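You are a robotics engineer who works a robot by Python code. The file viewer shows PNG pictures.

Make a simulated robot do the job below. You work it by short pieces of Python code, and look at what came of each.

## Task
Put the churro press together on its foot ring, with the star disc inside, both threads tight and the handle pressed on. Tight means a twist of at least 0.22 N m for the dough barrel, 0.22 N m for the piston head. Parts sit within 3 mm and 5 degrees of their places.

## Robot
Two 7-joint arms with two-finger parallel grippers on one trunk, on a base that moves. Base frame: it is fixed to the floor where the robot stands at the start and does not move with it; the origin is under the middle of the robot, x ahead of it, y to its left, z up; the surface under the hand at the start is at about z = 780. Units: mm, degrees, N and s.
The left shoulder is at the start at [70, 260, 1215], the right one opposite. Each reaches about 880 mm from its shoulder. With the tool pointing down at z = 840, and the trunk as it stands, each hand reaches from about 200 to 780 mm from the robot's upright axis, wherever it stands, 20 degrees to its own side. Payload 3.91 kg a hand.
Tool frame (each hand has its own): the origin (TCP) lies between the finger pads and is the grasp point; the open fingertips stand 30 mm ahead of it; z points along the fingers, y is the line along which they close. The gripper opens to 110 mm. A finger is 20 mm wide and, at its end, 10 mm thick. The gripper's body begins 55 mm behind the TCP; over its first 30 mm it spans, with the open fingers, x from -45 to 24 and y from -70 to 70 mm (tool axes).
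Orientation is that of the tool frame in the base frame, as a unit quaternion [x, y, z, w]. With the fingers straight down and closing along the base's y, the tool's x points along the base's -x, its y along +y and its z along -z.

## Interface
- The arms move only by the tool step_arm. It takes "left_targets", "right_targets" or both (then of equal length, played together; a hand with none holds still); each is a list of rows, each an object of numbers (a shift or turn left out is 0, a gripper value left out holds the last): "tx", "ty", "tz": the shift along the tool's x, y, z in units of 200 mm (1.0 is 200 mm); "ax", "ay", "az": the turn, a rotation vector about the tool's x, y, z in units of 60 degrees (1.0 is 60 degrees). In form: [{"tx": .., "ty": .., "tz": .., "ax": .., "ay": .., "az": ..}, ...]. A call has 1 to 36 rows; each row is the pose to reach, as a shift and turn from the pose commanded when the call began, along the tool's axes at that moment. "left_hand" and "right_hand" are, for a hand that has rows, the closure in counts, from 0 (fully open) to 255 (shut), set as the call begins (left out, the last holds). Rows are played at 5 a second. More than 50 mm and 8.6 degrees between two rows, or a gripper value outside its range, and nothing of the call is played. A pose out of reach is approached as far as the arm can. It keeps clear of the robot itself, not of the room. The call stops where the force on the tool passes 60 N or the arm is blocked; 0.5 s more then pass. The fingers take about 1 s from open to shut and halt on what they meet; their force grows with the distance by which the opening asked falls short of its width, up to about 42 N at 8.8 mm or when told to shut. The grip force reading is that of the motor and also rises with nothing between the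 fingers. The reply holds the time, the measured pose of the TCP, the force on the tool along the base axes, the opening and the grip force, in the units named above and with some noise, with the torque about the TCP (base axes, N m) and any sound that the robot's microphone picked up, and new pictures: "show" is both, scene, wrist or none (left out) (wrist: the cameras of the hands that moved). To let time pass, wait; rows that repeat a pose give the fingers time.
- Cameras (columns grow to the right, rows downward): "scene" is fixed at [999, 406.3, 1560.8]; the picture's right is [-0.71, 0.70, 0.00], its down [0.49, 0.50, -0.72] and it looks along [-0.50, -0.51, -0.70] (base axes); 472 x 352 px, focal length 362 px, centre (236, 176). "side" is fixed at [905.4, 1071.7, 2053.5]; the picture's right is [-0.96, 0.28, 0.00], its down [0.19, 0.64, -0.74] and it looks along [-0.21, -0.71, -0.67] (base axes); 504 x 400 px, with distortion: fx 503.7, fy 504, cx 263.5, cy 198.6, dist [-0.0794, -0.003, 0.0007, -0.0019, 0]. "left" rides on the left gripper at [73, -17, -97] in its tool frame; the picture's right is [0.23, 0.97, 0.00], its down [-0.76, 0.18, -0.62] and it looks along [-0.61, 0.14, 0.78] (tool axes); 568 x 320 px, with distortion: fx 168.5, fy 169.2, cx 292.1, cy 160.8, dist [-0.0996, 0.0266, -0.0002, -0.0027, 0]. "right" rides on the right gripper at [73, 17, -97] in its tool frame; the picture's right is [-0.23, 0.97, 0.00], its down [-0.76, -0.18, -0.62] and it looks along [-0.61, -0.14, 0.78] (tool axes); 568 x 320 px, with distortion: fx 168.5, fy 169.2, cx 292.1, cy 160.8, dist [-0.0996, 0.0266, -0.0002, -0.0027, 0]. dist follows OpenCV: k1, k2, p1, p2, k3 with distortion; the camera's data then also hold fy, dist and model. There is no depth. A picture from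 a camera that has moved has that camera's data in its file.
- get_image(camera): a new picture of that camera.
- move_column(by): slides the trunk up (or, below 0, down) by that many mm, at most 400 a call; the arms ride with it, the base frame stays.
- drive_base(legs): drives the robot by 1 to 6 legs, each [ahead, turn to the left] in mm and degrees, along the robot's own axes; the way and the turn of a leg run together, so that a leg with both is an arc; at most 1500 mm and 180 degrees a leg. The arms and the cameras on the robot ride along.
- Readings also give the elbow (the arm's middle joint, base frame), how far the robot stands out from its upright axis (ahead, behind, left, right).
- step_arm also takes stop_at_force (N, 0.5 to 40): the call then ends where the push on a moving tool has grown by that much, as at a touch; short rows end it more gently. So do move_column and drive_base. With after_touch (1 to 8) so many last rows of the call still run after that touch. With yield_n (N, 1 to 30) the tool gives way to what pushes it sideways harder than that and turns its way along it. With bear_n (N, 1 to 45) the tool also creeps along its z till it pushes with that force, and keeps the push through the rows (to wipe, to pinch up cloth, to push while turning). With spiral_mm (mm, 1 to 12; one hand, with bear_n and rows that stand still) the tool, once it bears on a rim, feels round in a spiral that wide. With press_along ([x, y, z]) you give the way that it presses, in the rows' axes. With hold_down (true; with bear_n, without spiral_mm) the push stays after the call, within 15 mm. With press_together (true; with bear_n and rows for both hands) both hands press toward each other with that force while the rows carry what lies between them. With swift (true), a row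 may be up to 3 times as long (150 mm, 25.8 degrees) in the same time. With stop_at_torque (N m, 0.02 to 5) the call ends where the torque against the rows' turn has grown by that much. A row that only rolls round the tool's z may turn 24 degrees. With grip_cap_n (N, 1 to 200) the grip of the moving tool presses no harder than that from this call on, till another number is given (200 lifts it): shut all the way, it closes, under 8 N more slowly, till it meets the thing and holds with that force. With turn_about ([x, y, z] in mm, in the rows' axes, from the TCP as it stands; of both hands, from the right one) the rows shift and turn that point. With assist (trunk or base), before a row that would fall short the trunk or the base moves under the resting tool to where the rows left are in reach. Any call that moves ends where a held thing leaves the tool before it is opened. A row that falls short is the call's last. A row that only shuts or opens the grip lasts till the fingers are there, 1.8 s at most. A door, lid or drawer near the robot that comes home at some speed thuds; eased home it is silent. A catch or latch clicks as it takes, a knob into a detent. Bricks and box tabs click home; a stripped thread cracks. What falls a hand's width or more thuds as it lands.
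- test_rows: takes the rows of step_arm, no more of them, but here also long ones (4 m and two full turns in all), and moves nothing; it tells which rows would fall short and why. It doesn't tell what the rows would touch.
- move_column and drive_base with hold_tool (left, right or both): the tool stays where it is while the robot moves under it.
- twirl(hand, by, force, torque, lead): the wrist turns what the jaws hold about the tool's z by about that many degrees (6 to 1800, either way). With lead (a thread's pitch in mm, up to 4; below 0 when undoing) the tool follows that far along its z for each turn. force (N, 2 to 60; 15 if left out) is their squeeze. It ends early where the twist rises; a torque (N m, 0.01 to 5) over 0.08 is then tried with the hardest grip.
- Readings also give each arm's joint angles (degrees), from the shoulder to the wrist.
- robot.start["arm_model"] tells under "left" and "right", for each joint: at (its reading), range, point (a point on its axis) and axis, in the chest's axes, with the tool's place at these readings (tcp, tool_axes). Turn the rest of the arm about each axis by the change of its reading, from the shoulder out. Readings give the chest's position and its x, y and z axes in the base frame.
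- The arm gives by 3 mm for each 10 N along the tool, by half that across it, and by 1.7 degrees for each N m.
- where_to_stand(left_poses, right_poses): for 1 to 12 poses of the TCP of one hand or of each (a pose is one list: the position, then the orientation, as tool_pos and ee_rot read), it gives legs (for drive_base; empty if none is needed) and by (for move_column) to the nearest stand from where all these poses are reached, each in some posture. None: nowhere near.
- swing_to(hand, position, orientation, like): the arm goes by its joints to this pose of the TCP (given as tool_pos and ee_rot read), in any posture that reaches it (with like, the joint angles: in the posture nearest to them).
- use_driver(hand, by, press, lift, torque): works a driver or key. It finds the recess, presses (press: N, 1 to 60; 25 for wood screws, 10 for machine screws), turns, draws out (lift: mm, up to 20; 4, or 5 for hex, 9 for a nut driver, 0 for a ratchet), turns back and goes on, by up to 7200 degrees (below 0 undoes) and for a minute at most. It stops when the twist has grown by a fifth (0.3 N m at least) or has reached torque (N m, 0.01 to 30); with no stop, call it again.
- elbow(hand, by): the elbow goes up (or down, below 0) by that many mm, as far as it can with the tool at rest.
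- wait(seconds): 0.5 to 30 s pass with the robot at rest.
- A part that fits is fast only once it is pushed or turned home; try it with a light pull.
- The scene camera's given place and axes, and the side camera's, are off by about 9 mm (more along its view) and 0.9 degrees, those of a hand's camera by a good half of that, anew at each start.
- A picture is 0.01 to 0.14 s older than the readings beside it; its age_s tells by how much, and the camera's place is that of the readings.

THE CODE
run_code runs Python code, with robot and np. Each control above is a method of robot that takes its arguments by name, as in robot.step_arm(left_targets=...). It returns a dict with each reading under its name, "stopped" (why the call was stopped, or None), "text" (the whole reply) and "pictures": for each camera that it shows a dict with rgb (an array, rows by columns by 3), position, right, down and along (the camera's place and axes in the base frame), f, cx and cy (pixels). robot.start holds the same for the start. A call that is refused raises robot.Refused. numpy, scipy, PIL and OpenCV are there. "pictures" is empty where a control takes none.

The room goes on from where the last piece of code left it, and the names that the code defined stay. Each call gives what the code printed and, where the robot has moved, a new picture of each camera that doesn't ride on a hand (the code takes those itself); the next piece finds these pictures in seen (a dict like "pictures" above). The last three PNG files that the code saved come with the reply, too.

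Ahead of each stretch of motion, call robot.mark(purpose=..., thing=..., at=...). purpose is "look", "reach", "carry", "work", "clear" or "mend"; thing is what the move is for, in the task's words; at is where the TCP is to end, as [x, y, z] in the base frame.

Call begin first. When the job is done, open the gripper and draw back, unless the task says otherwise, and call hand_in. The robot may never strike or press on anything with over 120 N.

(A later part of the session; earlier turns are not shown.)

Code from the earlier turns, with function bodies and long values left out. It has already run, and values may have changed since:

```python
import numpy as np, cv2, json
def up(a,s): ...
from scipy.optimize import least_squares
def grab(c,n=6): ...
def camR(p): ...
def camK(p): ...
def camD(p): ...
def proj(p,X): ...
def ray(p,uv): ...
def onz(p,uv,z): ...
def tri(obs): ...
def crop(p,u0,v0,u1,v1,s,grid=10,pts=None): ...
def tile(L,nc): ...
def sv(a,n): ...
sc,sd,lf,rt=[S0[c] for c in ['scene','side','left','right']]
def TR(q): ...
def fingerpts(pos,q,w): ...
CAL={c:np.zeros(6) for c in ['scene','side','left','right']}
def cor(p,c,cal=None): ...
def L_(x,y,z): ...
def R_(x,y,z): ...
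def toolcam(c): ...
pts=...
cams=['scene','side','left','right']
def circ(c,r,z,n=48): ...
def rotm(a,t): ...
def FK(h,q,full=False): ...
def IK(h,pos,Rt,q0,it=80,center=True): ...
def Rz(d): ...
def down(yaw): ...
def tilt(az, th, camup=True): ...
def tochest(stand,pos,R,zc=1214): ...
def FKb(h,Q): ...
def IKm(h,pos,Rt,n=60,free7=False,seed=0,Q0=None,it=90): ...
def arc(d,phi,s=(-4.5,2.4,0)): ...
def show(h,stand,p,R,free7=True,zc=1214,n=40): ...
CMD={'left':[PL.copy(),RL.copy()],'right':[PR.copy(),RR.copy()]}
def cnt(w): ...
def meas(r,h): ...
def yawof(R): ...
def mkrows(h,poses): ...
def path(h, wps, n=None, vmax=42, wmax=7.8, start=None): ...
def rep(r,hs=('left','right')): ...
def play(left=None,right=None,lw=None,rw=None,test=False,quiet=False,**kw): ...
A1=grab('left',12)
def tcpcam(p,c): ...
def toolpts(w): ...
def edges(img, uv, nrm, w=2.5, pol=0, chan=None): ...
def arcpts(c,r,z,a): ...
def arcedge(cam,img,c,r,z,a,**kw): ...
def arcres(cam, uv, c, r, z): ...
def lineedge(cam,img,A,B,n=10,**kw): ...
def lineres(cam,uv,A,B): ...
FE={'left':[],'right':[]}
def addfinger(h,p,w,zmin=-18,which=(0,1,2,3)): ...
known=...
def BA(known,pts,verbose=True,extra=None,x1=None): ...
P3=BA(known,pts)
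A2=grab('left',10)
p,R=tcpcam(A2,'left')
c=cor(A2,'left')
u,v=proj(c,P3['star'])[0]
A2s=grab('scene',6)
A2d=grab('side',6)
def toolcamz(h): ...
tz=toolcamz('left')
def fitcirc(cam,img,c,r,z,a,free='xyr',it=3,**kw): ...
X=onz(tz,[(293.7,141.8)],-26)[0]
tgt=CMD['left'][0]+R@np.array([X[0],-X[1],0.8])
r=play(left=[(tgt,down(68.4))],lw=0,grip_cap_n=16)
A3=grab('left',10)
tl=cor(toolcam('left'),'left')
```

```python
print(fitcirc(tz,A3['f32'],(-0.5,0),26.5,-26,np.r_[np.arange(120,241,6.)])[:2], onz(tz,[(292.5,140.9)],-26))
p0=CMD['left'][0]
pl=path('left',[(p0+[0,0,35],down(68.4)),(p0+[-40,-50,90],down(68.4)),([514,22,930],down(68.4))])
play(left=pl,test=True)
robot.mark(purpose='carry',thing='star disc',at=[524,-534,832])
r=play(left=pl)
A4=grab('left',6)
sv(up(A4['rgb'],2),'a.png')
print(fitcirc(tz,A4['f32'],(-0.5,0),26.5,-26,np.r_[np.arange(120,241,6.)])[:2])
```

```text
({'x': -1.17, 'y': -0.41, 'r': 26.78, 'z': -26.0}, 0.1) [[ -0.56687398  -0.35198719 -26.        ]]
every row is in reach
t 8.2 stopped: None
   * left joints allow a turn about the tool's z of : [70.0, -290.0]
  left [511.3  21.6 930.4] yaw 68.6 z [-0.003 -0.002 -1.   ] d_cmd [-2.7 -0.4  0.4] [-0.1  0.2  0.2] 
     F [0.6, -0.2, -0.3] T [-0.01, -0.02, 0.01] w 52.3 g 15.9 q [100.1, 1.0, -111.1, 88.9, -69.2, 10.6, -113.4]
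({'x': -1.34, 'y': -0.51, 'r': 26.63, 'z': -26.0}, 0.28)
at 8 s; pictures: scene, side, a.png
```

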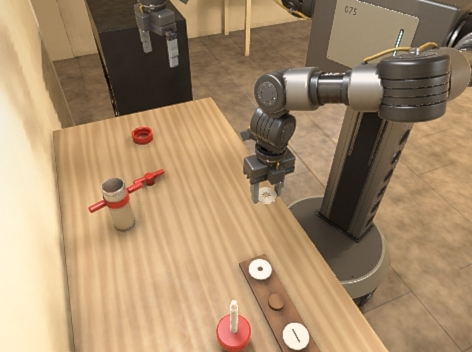

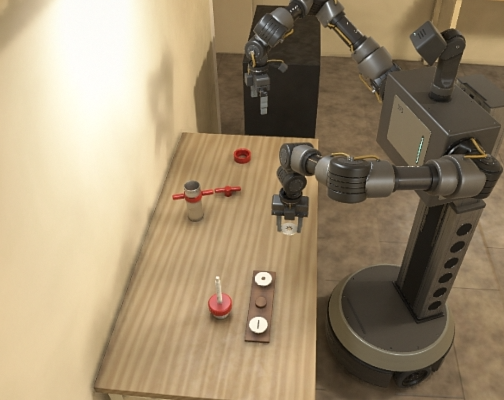

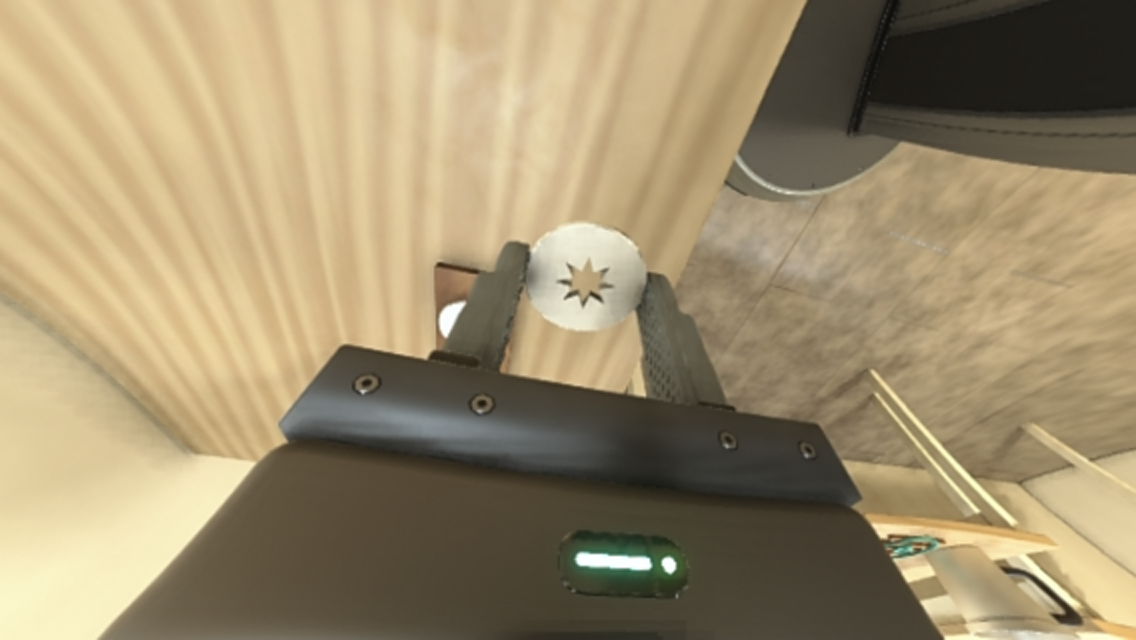

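```python
A4s=grab('scene',8);A4d=grab('side',8);A4p=meas(r,'left');A4pr=meas(r,'right')
robot.mark(purpose='carry',thing='star disc',at=[524,-534,930])
r=robot.drive_base(legs=[[0,-47],[235,0]])
for h in CMD: CMD[h]=list(meas(r,h))
rep(r); print(r['robot x, y, heading'],r['chest position'],r['chest axes'])
B1=grab('left',10);B1s=grab('scene',8);B1d=grab('side',8);B1r=grab('right',6)
print(tcpcam(B1,'left')[0],tcpcam(B1r,'right')[0])
sv(up(np.vstack([B1['rgb'],B1r['rgb']]),2),'a.png')
c=cor(B1,'left'); u,v=proj(c,P3['ring'])[0]
sv(crop(B1,u-60,v-40,u+60,v+80,9,pts=proj(c,np.vstack([circ(P3['ring'],35,801),circ(P3['ring'],27.5,801)]))),'b.png')
```

```text
t 12.6 stopped: None
  left [ 530.6 -532.6  929.2] yaw 21.8 z [-0.001  0.004 -1.   ] d_cmd [0. 0. 0.] [0. 0. 0.] 
     F [1.0, -0.2, 0.0] T [-0.01, -0.01, 0.03] w 52.3 g 16.2 q [100.1, 0.9, -111.1, 88.8, -69.3, 10.6, -113.5]
  right [ 200.9 -807.1 1135. ] yaw -46.8 z [ 0.  0. -1.] d_cmd [0. 0. 0.] [0. 0. 0.] 
     F [0.5, 0.9, 0.1] T [0.0, -0.01, 0.0] w 109.8 g 0.0 q [-35.9, 137.4, 38.0, 104.4, -71.2, 33.2, 139.6]
[161.3, -172.4, -46.7] [163.4, -176.1, 1215.0] [[0.6855, -0.7281, -0.0012], [0.7281, 0.6855, 0.0002], [0.0007, -0.001, 1.0]]
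[ 531.53173767 -533.86108727  929.45377821] [ 201.99171037 -806.92328137 1137.29095575]
at 13 s; pictures: scene, side, a.png, b.png
```

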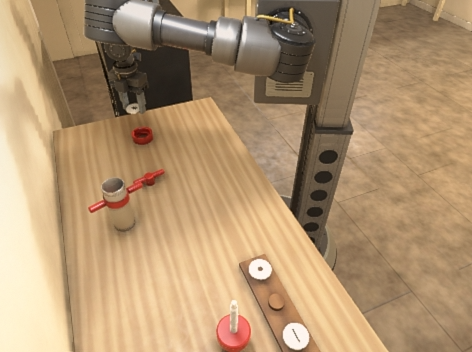

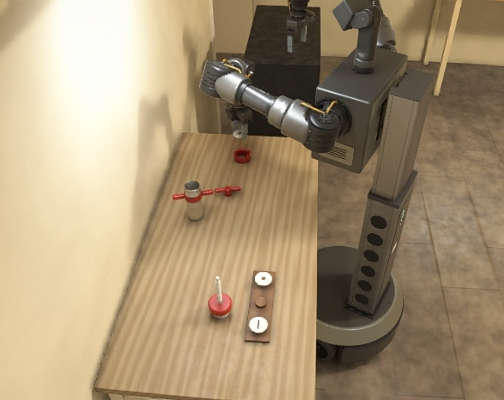

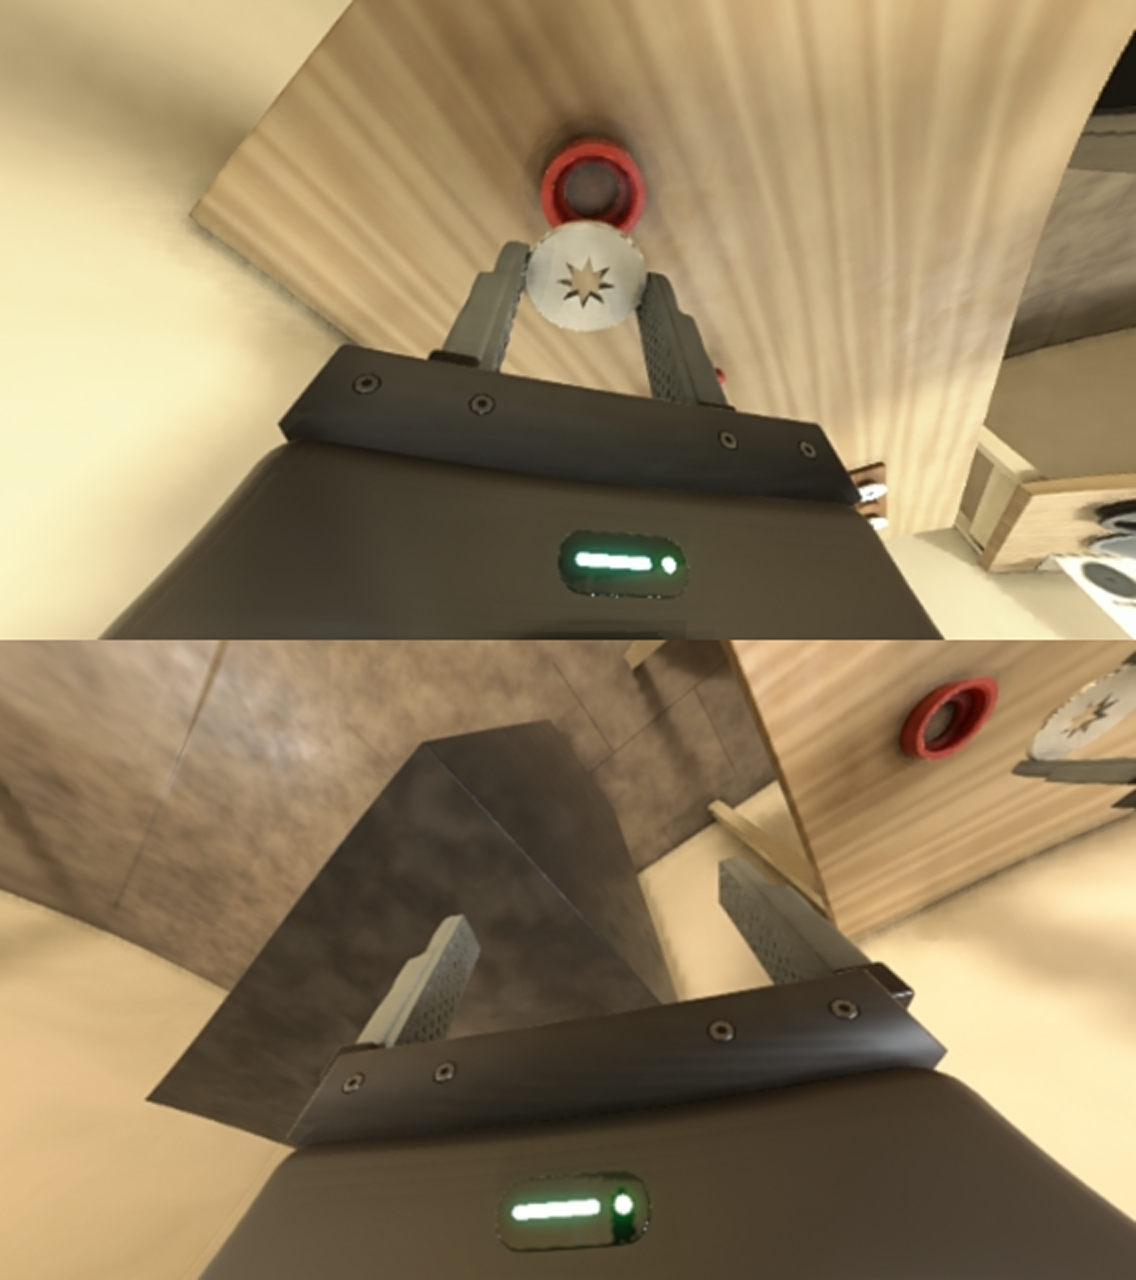

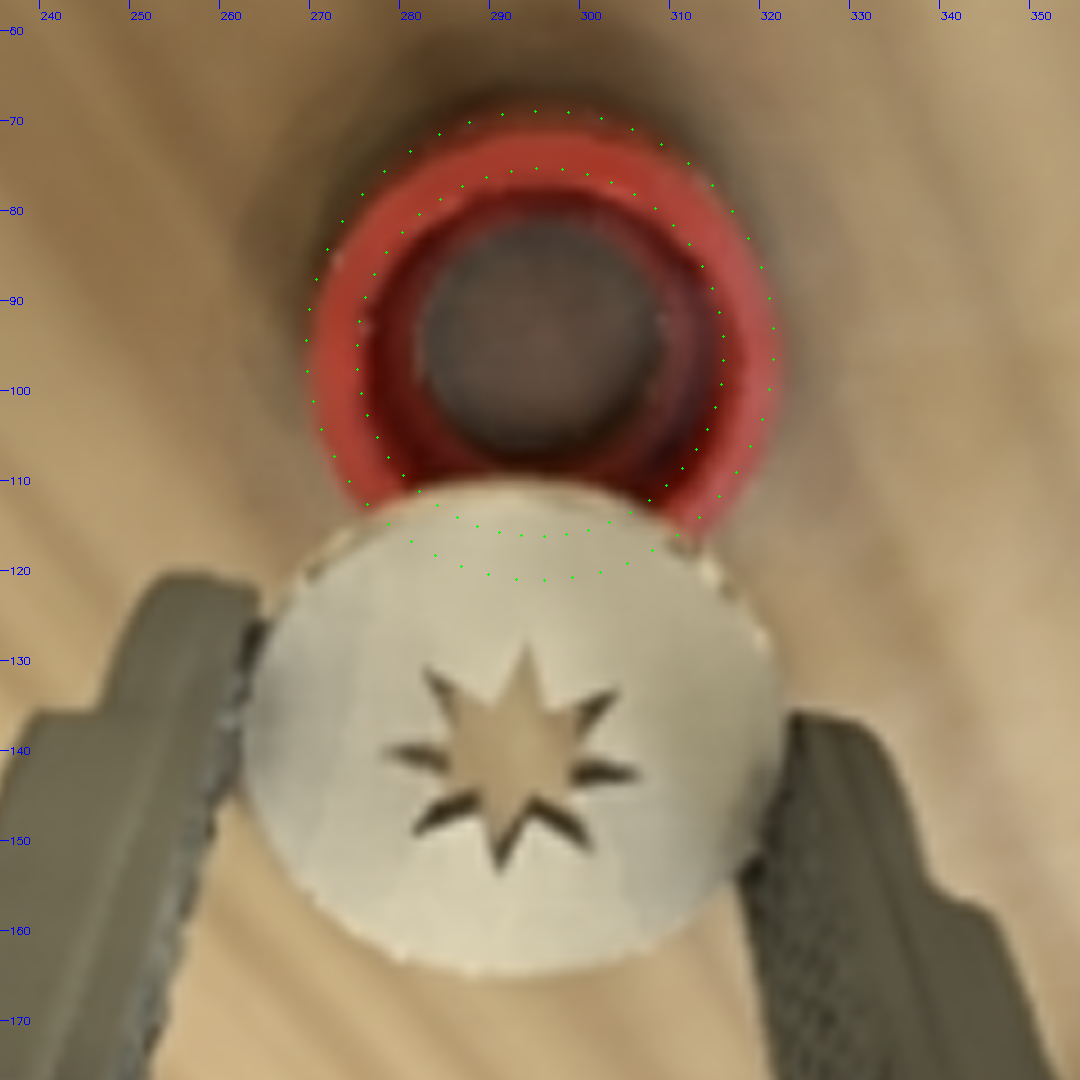

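```python
c=cor(B1,'left'); camaz=np.degrees(np.arctan2(*(c['position']-P3['ring'])[1::-1])); print(camaz)
aa=camaz+np.arange(-125,126,6.)
for z in(799,802,805):
    print(z,'inner',fitcirc(c,B1['f32'],(525,-532),27.5,z,aa,chan=[1,0,0],pol=1,w=2)[:2],'outer',fitcirc(c,B1['f32'],(525,-532),35,z,aa,chan=[1,-.5,-.5],pol=-1,w=2)[:2])
o,_,uv1=fitcirc(c,B1['f32'],(525,-532),27.5,802,aa,chan=[1,0,0],pol=1,w=2);o2,_,uv2=fitcirc(c,B1['f32'],(525,-532),35,802,aa,chan=[1,-.5,-.5],pol=-1,w=2)
cr=cor(B1r,'right'); M=np.vstack([circ((o['x'],o['y']),o2['r'],802),circ((o['x'],o['y']),o['r'],802),circ((o['x'],o['y']),o2['r'],779)])
sv(tile([crop(B1,260,60,330,125,11,pts=np.vstack([uv1,uv2])),crop(B1r,440,5,510,70,11,pts=proj(cr,M)),crop(B1s,120,115,165,155,16,pts=proj(cor(B1s,'scene'),M)),crop(B1d,222,140,262,172,18,pts=proj(cor(B1d,'side'),M))],2),'a.png')
sv(tile([crop(B1r,490,0,568,90,10),crop(A4s,235,120,315,215,9),crop(A4d,255,165,325,245,10)],3),'b.png')
```

```text
-140.78519236713916
799 inner ({'x': 525.97, 'y': -531.26, 'r': 27.96, 'z': 799.0}, 0.21) outer ({'x': 526.0, 'y': -531.54, 'r': 35.71, 'z': 799.0}, 0.22)
802 inner ({'x': 525.23, 'y': -531.87, 'r': 27.6, 'z': 802.0}, 0.21) outer ({'x': 525.27, 'y': -532.15, 'r': 35.24, 'z': 802.0}, 0.22)
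805 inner ({'x': 524.5, 'y': -532.48, 'r': 27.23, 'z': 805.0}, 0.21) outer ({'x': 524.54, 'y': -532.75, 'r': 34.78, 'z': 805.0}, 0.22)
at 13 s; pictures: a.png
```

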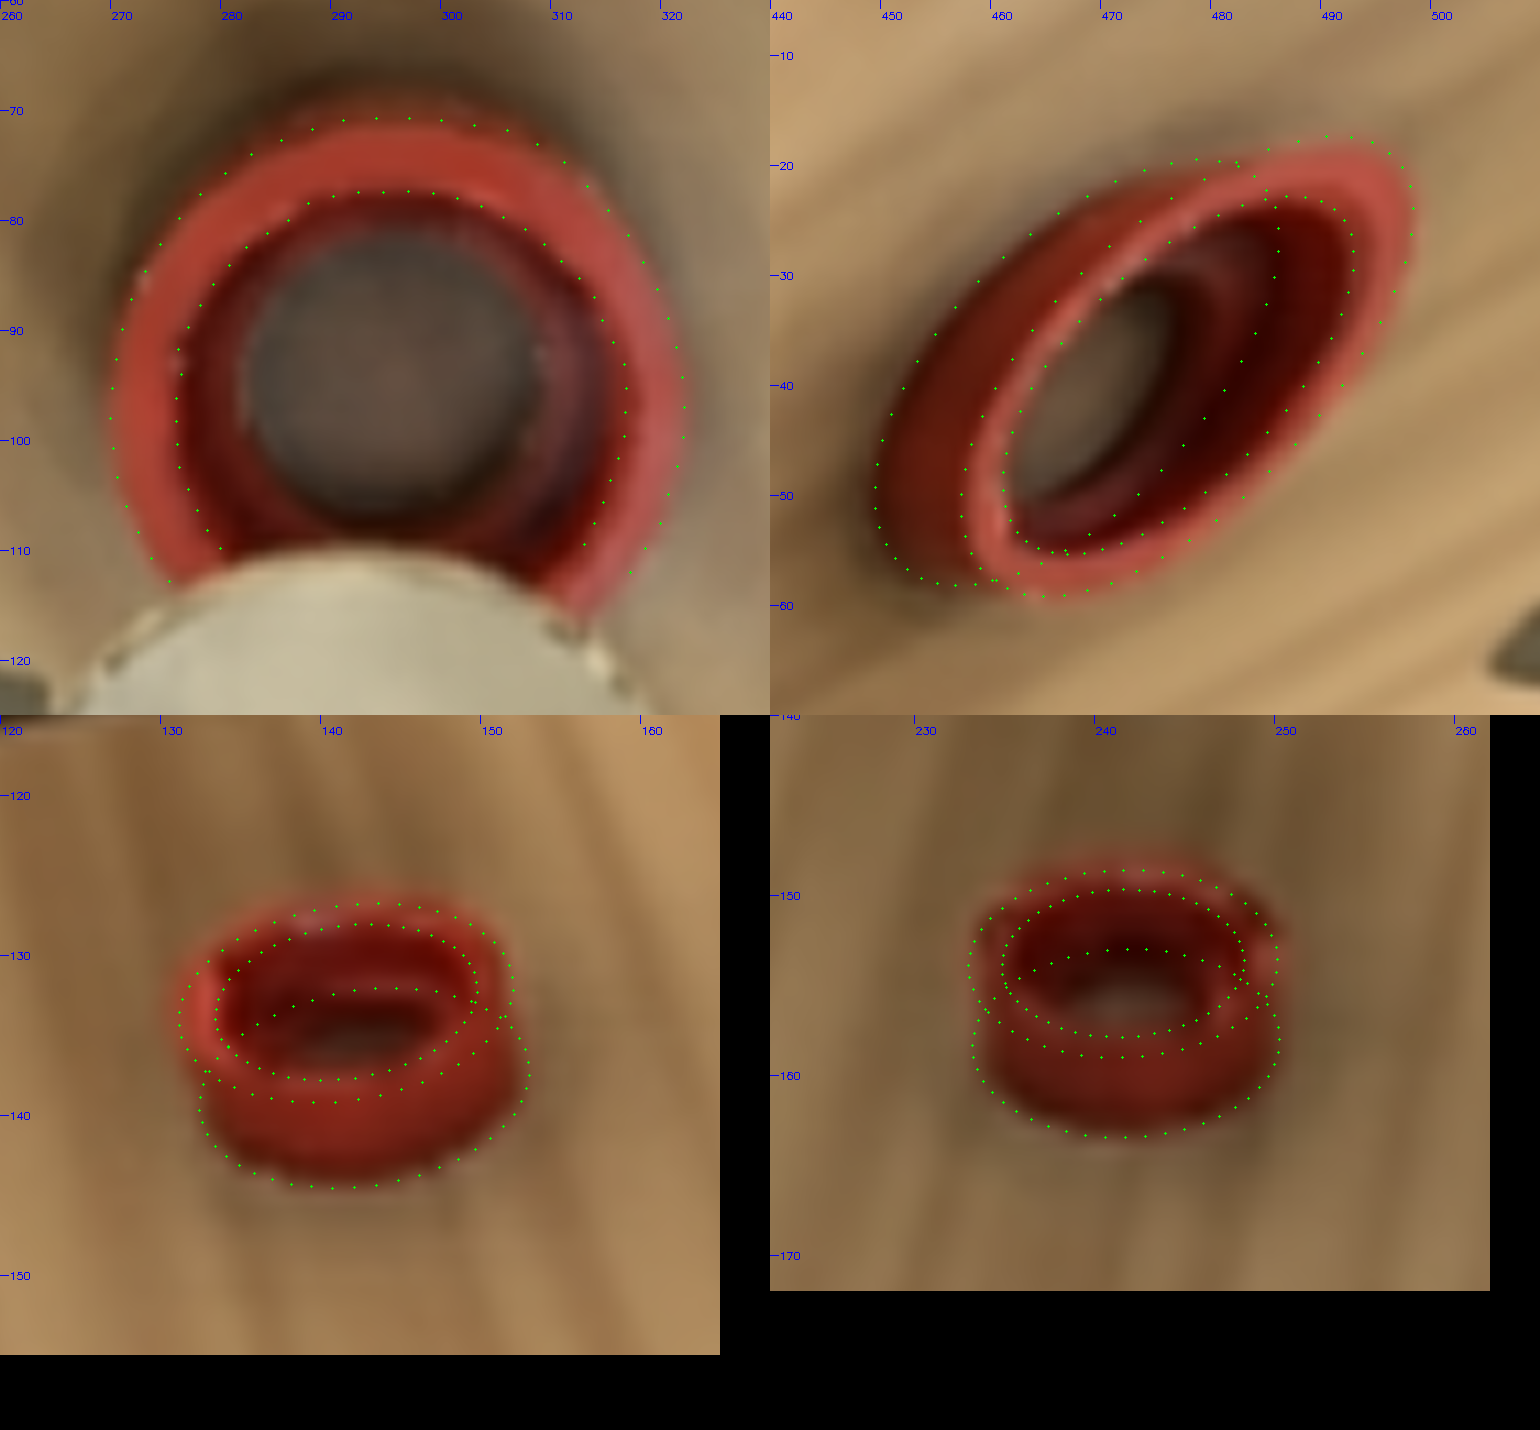

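```python
ringc=np.array([524.8,-532.3,803.5]); dt=np.array([-0.9,0.4,0])
p,R=tcpcam(B1,'left'); pm=meas(r,'left')[0]
Rt=down(21.8); tgt=CMD['left'][0]+(ringc+[0,0,38]-Rt@dt-p)
print(tgt)
r=play(left=path('left',[(tgt+[0,0,25],Rt),(tgt,Rt)],vmax=25))
B2=grab('left',10); p,R=tcpcam(B2,'left'); print(p,R[:,2])
c=cor(B2,'left')
sv(crop(B2,235,75,355,185,10,pts=proj(c,np.vstack([circ(ringc,35,803.5),circ(ringc,27.4,803.5)]))),'a.png')
B2r=grab('right',6); sv(crop(B2r,430,0,568,100,10),'b.png')
```

```text
[ 523.18117222 -531.74453811  841.24622179]
t 13.9 stopped: None
   * left joints allow a turn about the tool's z of : [70.0, -290.0]
  left [ 523.  -532.9  841.9] yaw 21.8 z [-0.     0.002 -1.   ] d_cmd [-0.2 -1.2  0.7] [ 0.1  0.  -0. ] 
     F [0.3, -0.3, -0.3] T [0.0, 0.01, 0.01] w 52.3 g 16.2 q [90.9, -1.6, -116.2, 82.8, -64.1, 4.1, -116.3]
[ 524.37041496 -533.4710615   841.63729568] [ 9.76612487e-04 -5.31762126e-04 -9.99999382e-01]
at 14 s; pictures: scene, side, a.png, b.png
```

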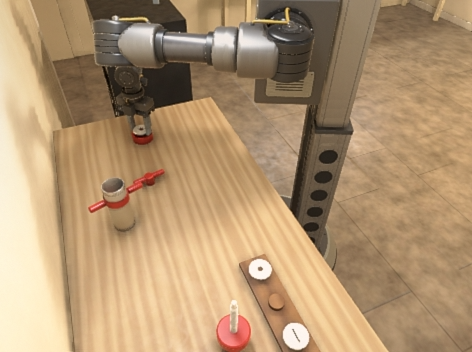

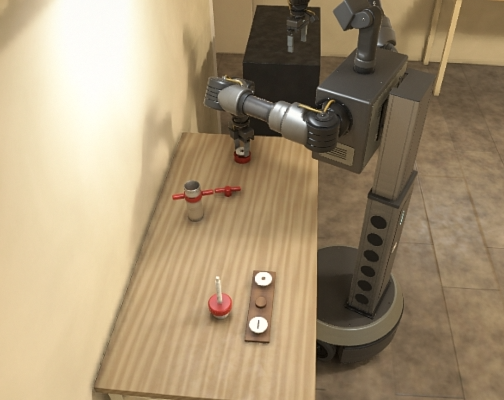

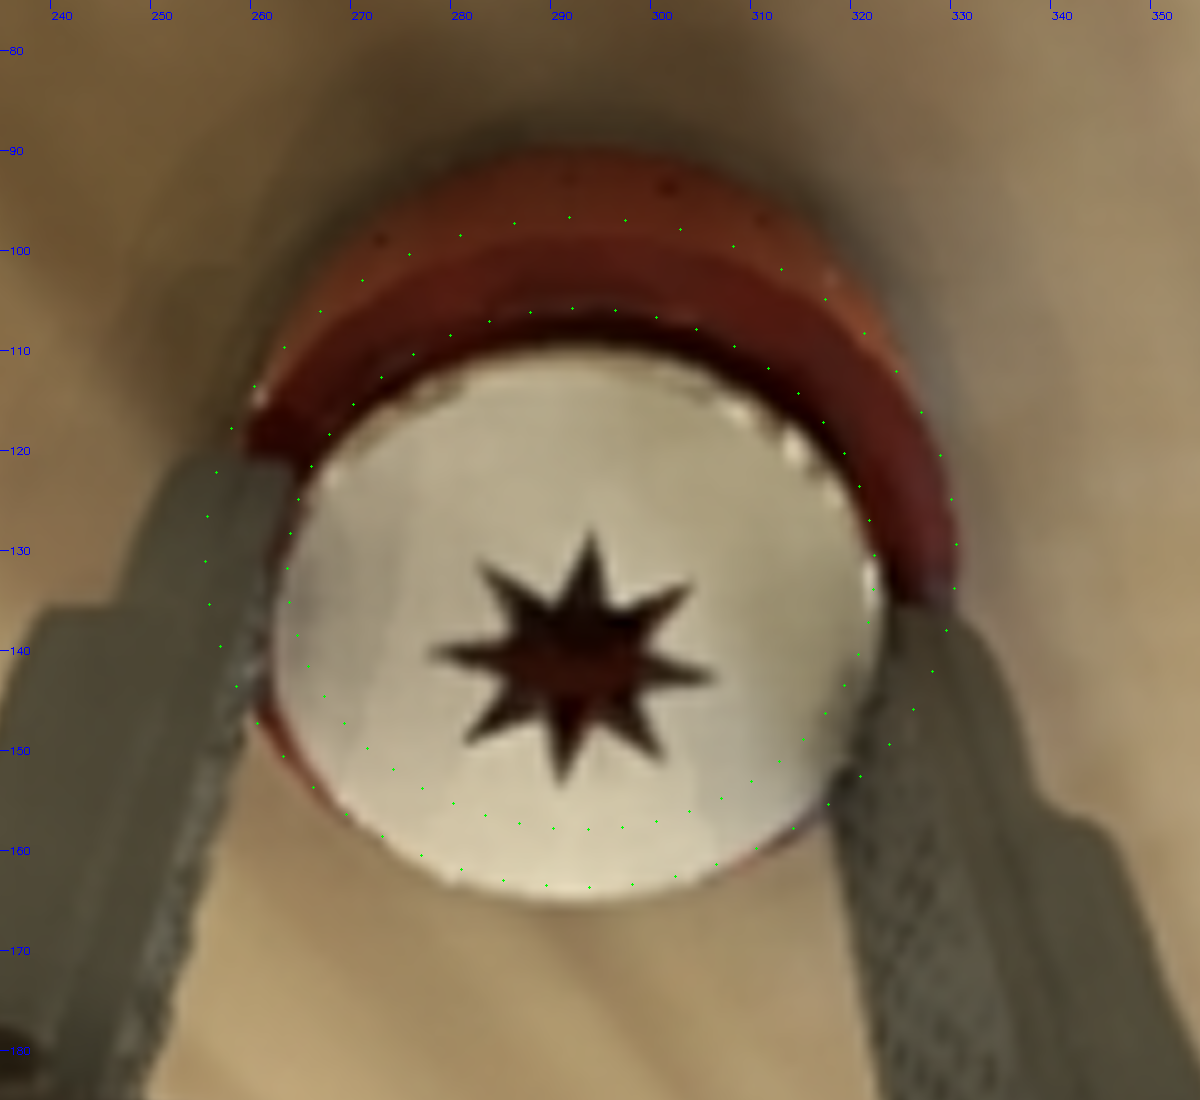

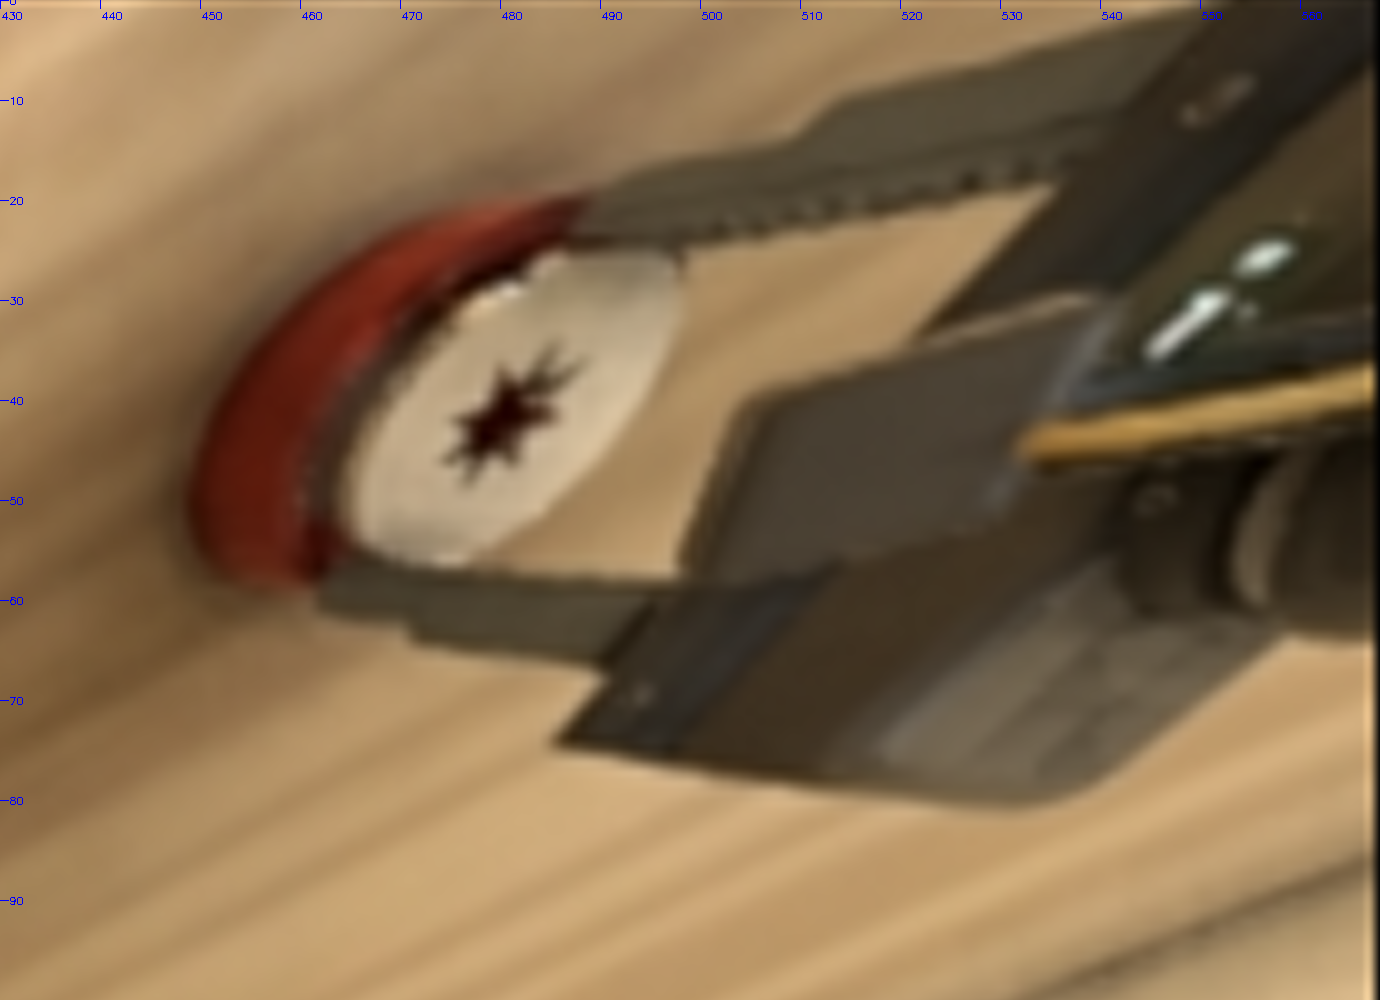

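```python
tz=toolcamz('left'); img=B2['f32']
for z in(-36,-38,-40):
    o,e,uv=fitcirc(tz,img,(-1,0),27.4,z,np.r_[np.arange(-60,61,5.)],free='xy',chan=[1,0,0],pol=1,w=2)
    o3,e3,uv3=fitcirc(tz,img,(-1,0),35,z-24,np.r_[np.arange(-70,61,5.)],free='xy',chan=[1,-1,0],pol=-1,w=2.5)
    print(z,'inner',o,e,'bottom',o3,e3)
od,e,uvd=fitcirc(tz,img,(-0.5,0),26.7,-26,np.r_[np.arange(110,251,5.)],free='xy',w=1.5); print('disc far',od,e)
for z in(-29,-30,-31):
    od,e,uvn=fitcirc(tz,img,(-0.5,0),26.7,z,np.r_[np.arange(-55,56,5.)],free='xy',w=2,chan=[1,1,1],pol=-1); print('disc near',od,e)
# the ring against the camera of the other hand, and the disc in that same picture
cr=cor(B2r,'right')
print(fitcirc(cr,B1r['f32'],ringc,27.4,803.5,np.arange(0,360,8.),free='xyz',chan=[1,0,0],pol=1,w=2)[:2])
print(fitcirc(cr,B2r['f32'],ringc,26.7,815.5,np.arange(-10,100,6.),free='xy',w=2)[:2], onz(cr,[(481,41.3)],815.5))
g=np.clip((img/255)**0.55*255,0,255).astype(np.uint8); q=dict(B2);q['rgb']=g
sv(crop(q,245,80,345,175,12,pts=np.vstack([uv,uv3,uvd,uvn])),'a.png')
```

```text
-36 inner {'x': -0.19, 'y': -1.35, 'r': 27.4, 'z': -36.0} 0.71 bottom {'x': -1.19, 'y': -1.68, 'r': 35.0, 'z': -60.0} 0.41
-38 inner {'x': -0.81, 'y': -1.62, 'r': 27.4, 'z': -38.0} 0.73 bottom {'x': -1.62, 'y': -1.89, 'r': 35.0, 'z': -62.0} 0.42
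-40 inner {'x': -1.45, 'y': -1.9, 'r': 27.4, 'z': -40.0} 0.74 bottom {'x': -2.05, 'y': -2.11, 'r': 35.0, 'z': -64.0} 0.44
disc far {'x': -1.04, 'y': -0.43, 'r': 26.7, 'z': -26.0} 0.13
disc near {'x': -0.27, 'y': -0.46, 'r': 26.7, 'z': -29.0} 0.28
disc near {'x': -0.6, 'y': -0.52, 'r': 26.7, 'z': -30.0} 0.28
disc near {'x': -0.94, 'y': -0.69, 'r': 26.7, 'z': -31.0} 0.31
({'x': 524.39, 'y': -533.59, 'r': 27.4, 'z': 804.86}, 0.32)
({'x': 526.85, 'y': -534.66, 'r': 26.7, 'z': 815.5}, 0.15) [[ 526.46643878 -533.71090592  815.5       ]]
at 14 s; pictures: a.png
```

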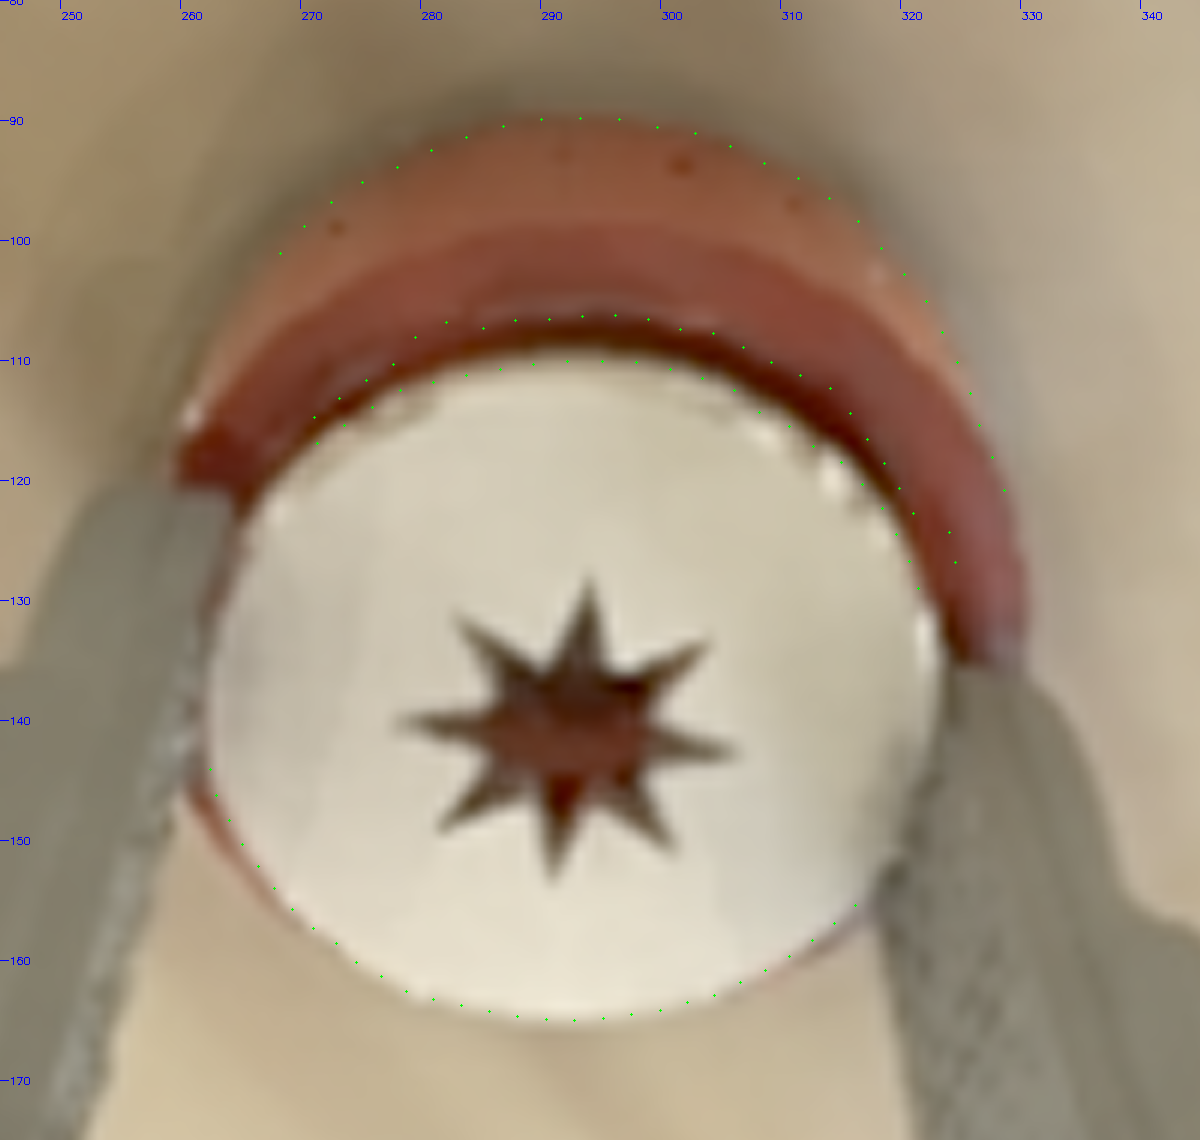

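```python
p0,Rt=CMD['left']; p1=p0+Rt@np.array([0.0,1.15,0])
rows=[(p1+[0,0,-z],Rt) for z in(2.5,5,6,7,8,9,10,11)]
r=play(left=rows,stop_at_force=2.0)
B3=grab('left',12);B3r=grab('right',8); print(tcpcam(B3,'left')[0])
img=B3['f32']
def gam(p,g=0.55):
    q=dict(p);q['rgb']=np.clip((p['f32']/255)**g*255,0,255).astype(np.uint8);return q
sv(crop(gam(B3),245,85,345,180,12,pts=proj(tz,np.vstack([circ((-0.9,-0.45),27.4,-30),circ((-0.9,-0.45),35,-30),circ((-0.9,-0.45),35,-54)]))),'a.png')
sv(crop(gam(B3r),440,5,520,70,14),'b.png')
```

```text
t 15.3 stopped: stopped in row 4 (left hand): the force on the tool changed by as much as was asked; the commanded pose now lies on the row's line, as far along as the tool got
   * left joints allow a turn about the tool's z of : [70.0, -290.0]
   * stopped in row 4 (left hand) : the force on the tool changed by as much as was asked; the commanded pose now lies on the row's line, as far along as the tool got
  left [ 522.8 -530.9  836.1] yaw 21.8 z [-0.     0.002 -1.   ] d_cmd [ 0.  -0.2  5.9] [ 0.1  0.  -0. ] 
     F [0.3, 0.3, 0.5] T [-0.04, -0.07, 0.01] w 52.3 g 15.9 q [90.3, -1.6, -116.4, 82.9, -63.8, 3.6, -116.2]
[ 524.31585039 -532.08108022  836.67907625]
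at 15 s; pictures: scene, side, a.png, b.png
```

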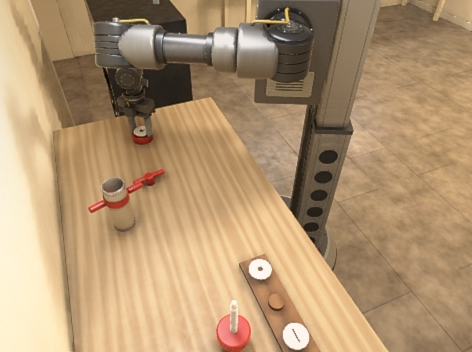

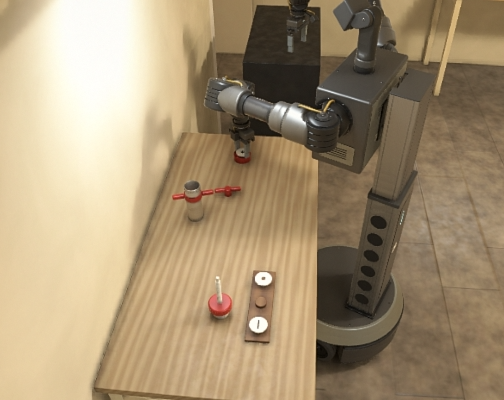

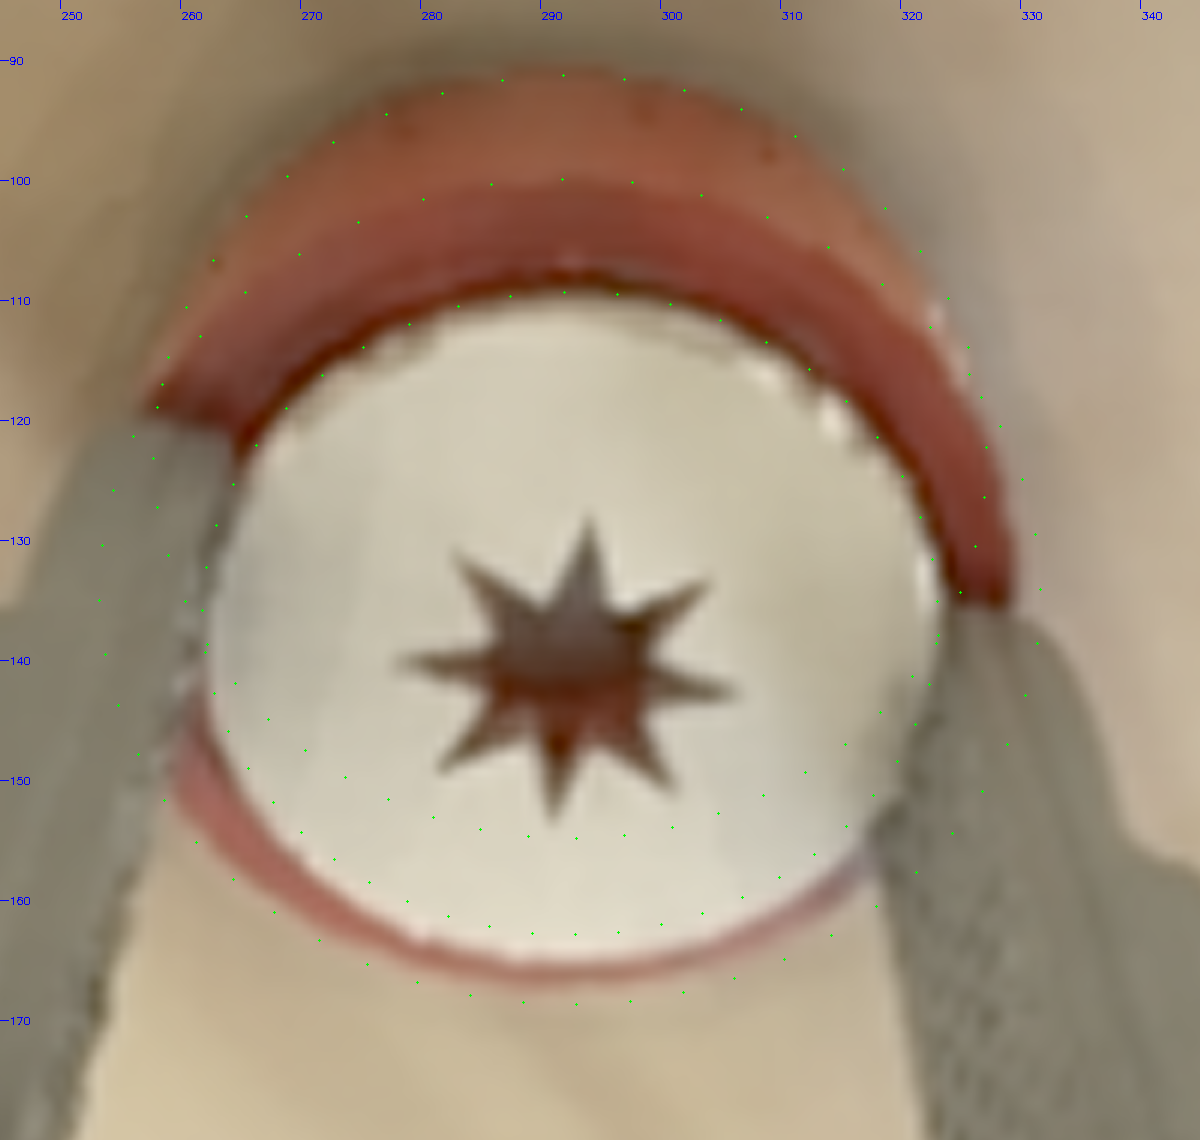

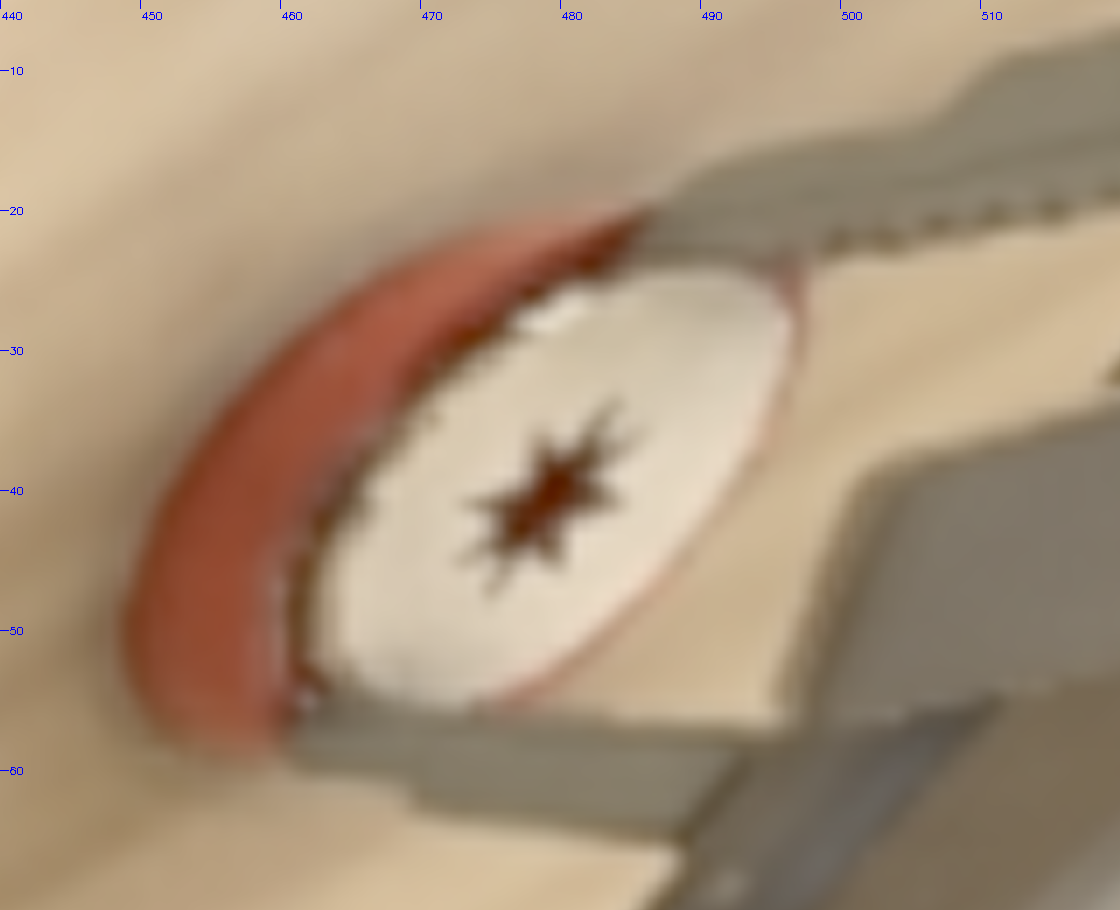

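```python
g=(B3['f32']/255)**0.55*255
for z in(-30,-31,-32,-33):
    cc=(-0.5,0);rr=34.3
    for it in range(3):
        uvf,_=arcedge(tz,g,cc,rr,z,np.r_[np.arange(130,232,5.)],chan=[1,-1,0],pol=-1,w=1.5)
        uvn,_=arcedge(tz,g,cc,rr,z,np.r_[np.arange(-45,46,5.)],chan=[0,1,-.5],pol=1,w=2)
        uvs,_=arcedge(tz,g,cc,rr,z,np.r_[np.arange(-74,-64,3.)],chan=[1,-1,0],pol=-1,w=2)
        U=np.vstack([uvf,uvn,uvs]); s=least_squares(lambda v:arcres(tz,U,v[:2],v[2],z),[*cc,rr],loss='soft_l1',f_scale=.3); cc=s.x[:2];rr=s.x[2]
    oi,e,uvi=fitcirc(tz,g,cc,28.3,z,np.arange(-50,51,5.),free='yr',chan=[1,0,0],pol=1,w=1.5)
    ob,eb,uvb=fitcirc(tz,g,cc,35,z-25,np.arange(-70,61,5.),free='xy',chan=[1,-1,0],pol=-1,w=2.5)
    print(z,s.x.round(2),s.fun.std().round(2),oi,ob,eb)
sv(crop(gam(B3),245,85,345,180,12,pts=np.vstack([U,uvi,uvb])),'a.png')
print(onz(cr,[(479,40.9)],809),onz(cr,[(479,40.9)],811))
```

```text
-30 [-0.33  0.48 34.03] 0.25 {'x': -0.33, 'y': -0.46, 'r': 28.36, 'z': -30.0} {'x': -1.13, 'y': 0.65, 'r': 35.0, 'z': -55.0} 0.6
-31 [-0.9   0.35 34.29] 0.25 {'x': -0.9, 'y': -0.6, 'r': 28.58, 'z': -31.0} {'x': -1.35, 'y': 0.56, 'r': 35.0, 'z': -56.0} 0.58
-32 [-1.47  0.21 34.55] 0.25 {'x': -1.47, 'y': -0.75, 'r': 28.8, 'z': -32.0} {'x': -1.58, 'y': 0.47, 'r': 35.0, 'z': -57.0} 0.58
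-33 [-2.03  0.07 34.81] 0.25 {'x': -2.03, 'y': -0.89, 'r': 29.01, 'z': -33.0} {'x': -1.81, 'y': 0.37, 'r': 35.0, 'z': -58.0} 0.57
[[ 527.40757373 -532.24471429  809.        ]] [[ 525.69284001 -533.2601002   811.        ]]
at 15 s; pictures: a.png
```

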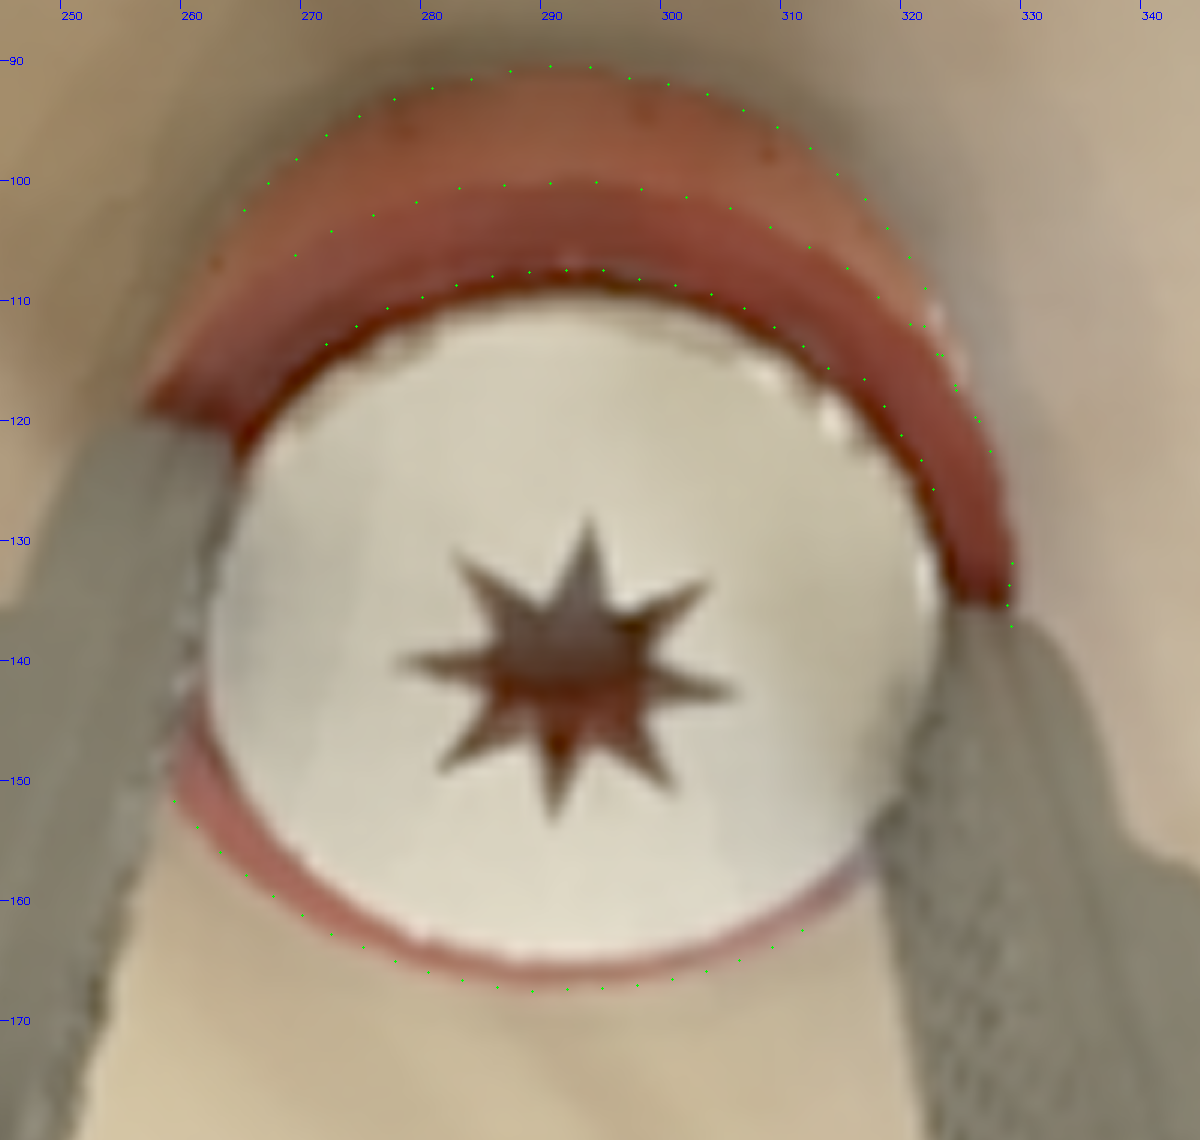

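```python
robot.mark(purpose='clear',thing='star disc',at=[523,-531,836])
r=play(left=[tuple(CMD['left'])],lw=64)
B4=grab('left',12);B4r=grab('right',8)
sv(crop(gam(B4),240,80,350,180,11),'a.png')
sv(crop(gam(B4r),440,5,520,70,14),'b.png')
```

```text
t 15.8 stopped: None
   * left_mean force : [-0.32, 0.55, 0.8]
   * right_mean force : [0.16, -0.32, -0.14]
   * left joints allow a turn about the tool's z of : [70.0, -290.0]
  left [ 522.8 -531.1  836.2] yaw 21.8 z [ 0.  0. -1.] d_cmd [ 0.  -0.2  0.1] [-0.1 -0.   0. ] 
     F [0.0, 0.5, 1.3] T [-0.03, 0.0, 0.02] w 64.1 g 0.0 q [90.3, -1.6, -116.4, 82.8, -63.8, 3.5, -116.2]
at 16 s; pictures: scene, side, a.png, b.png
```

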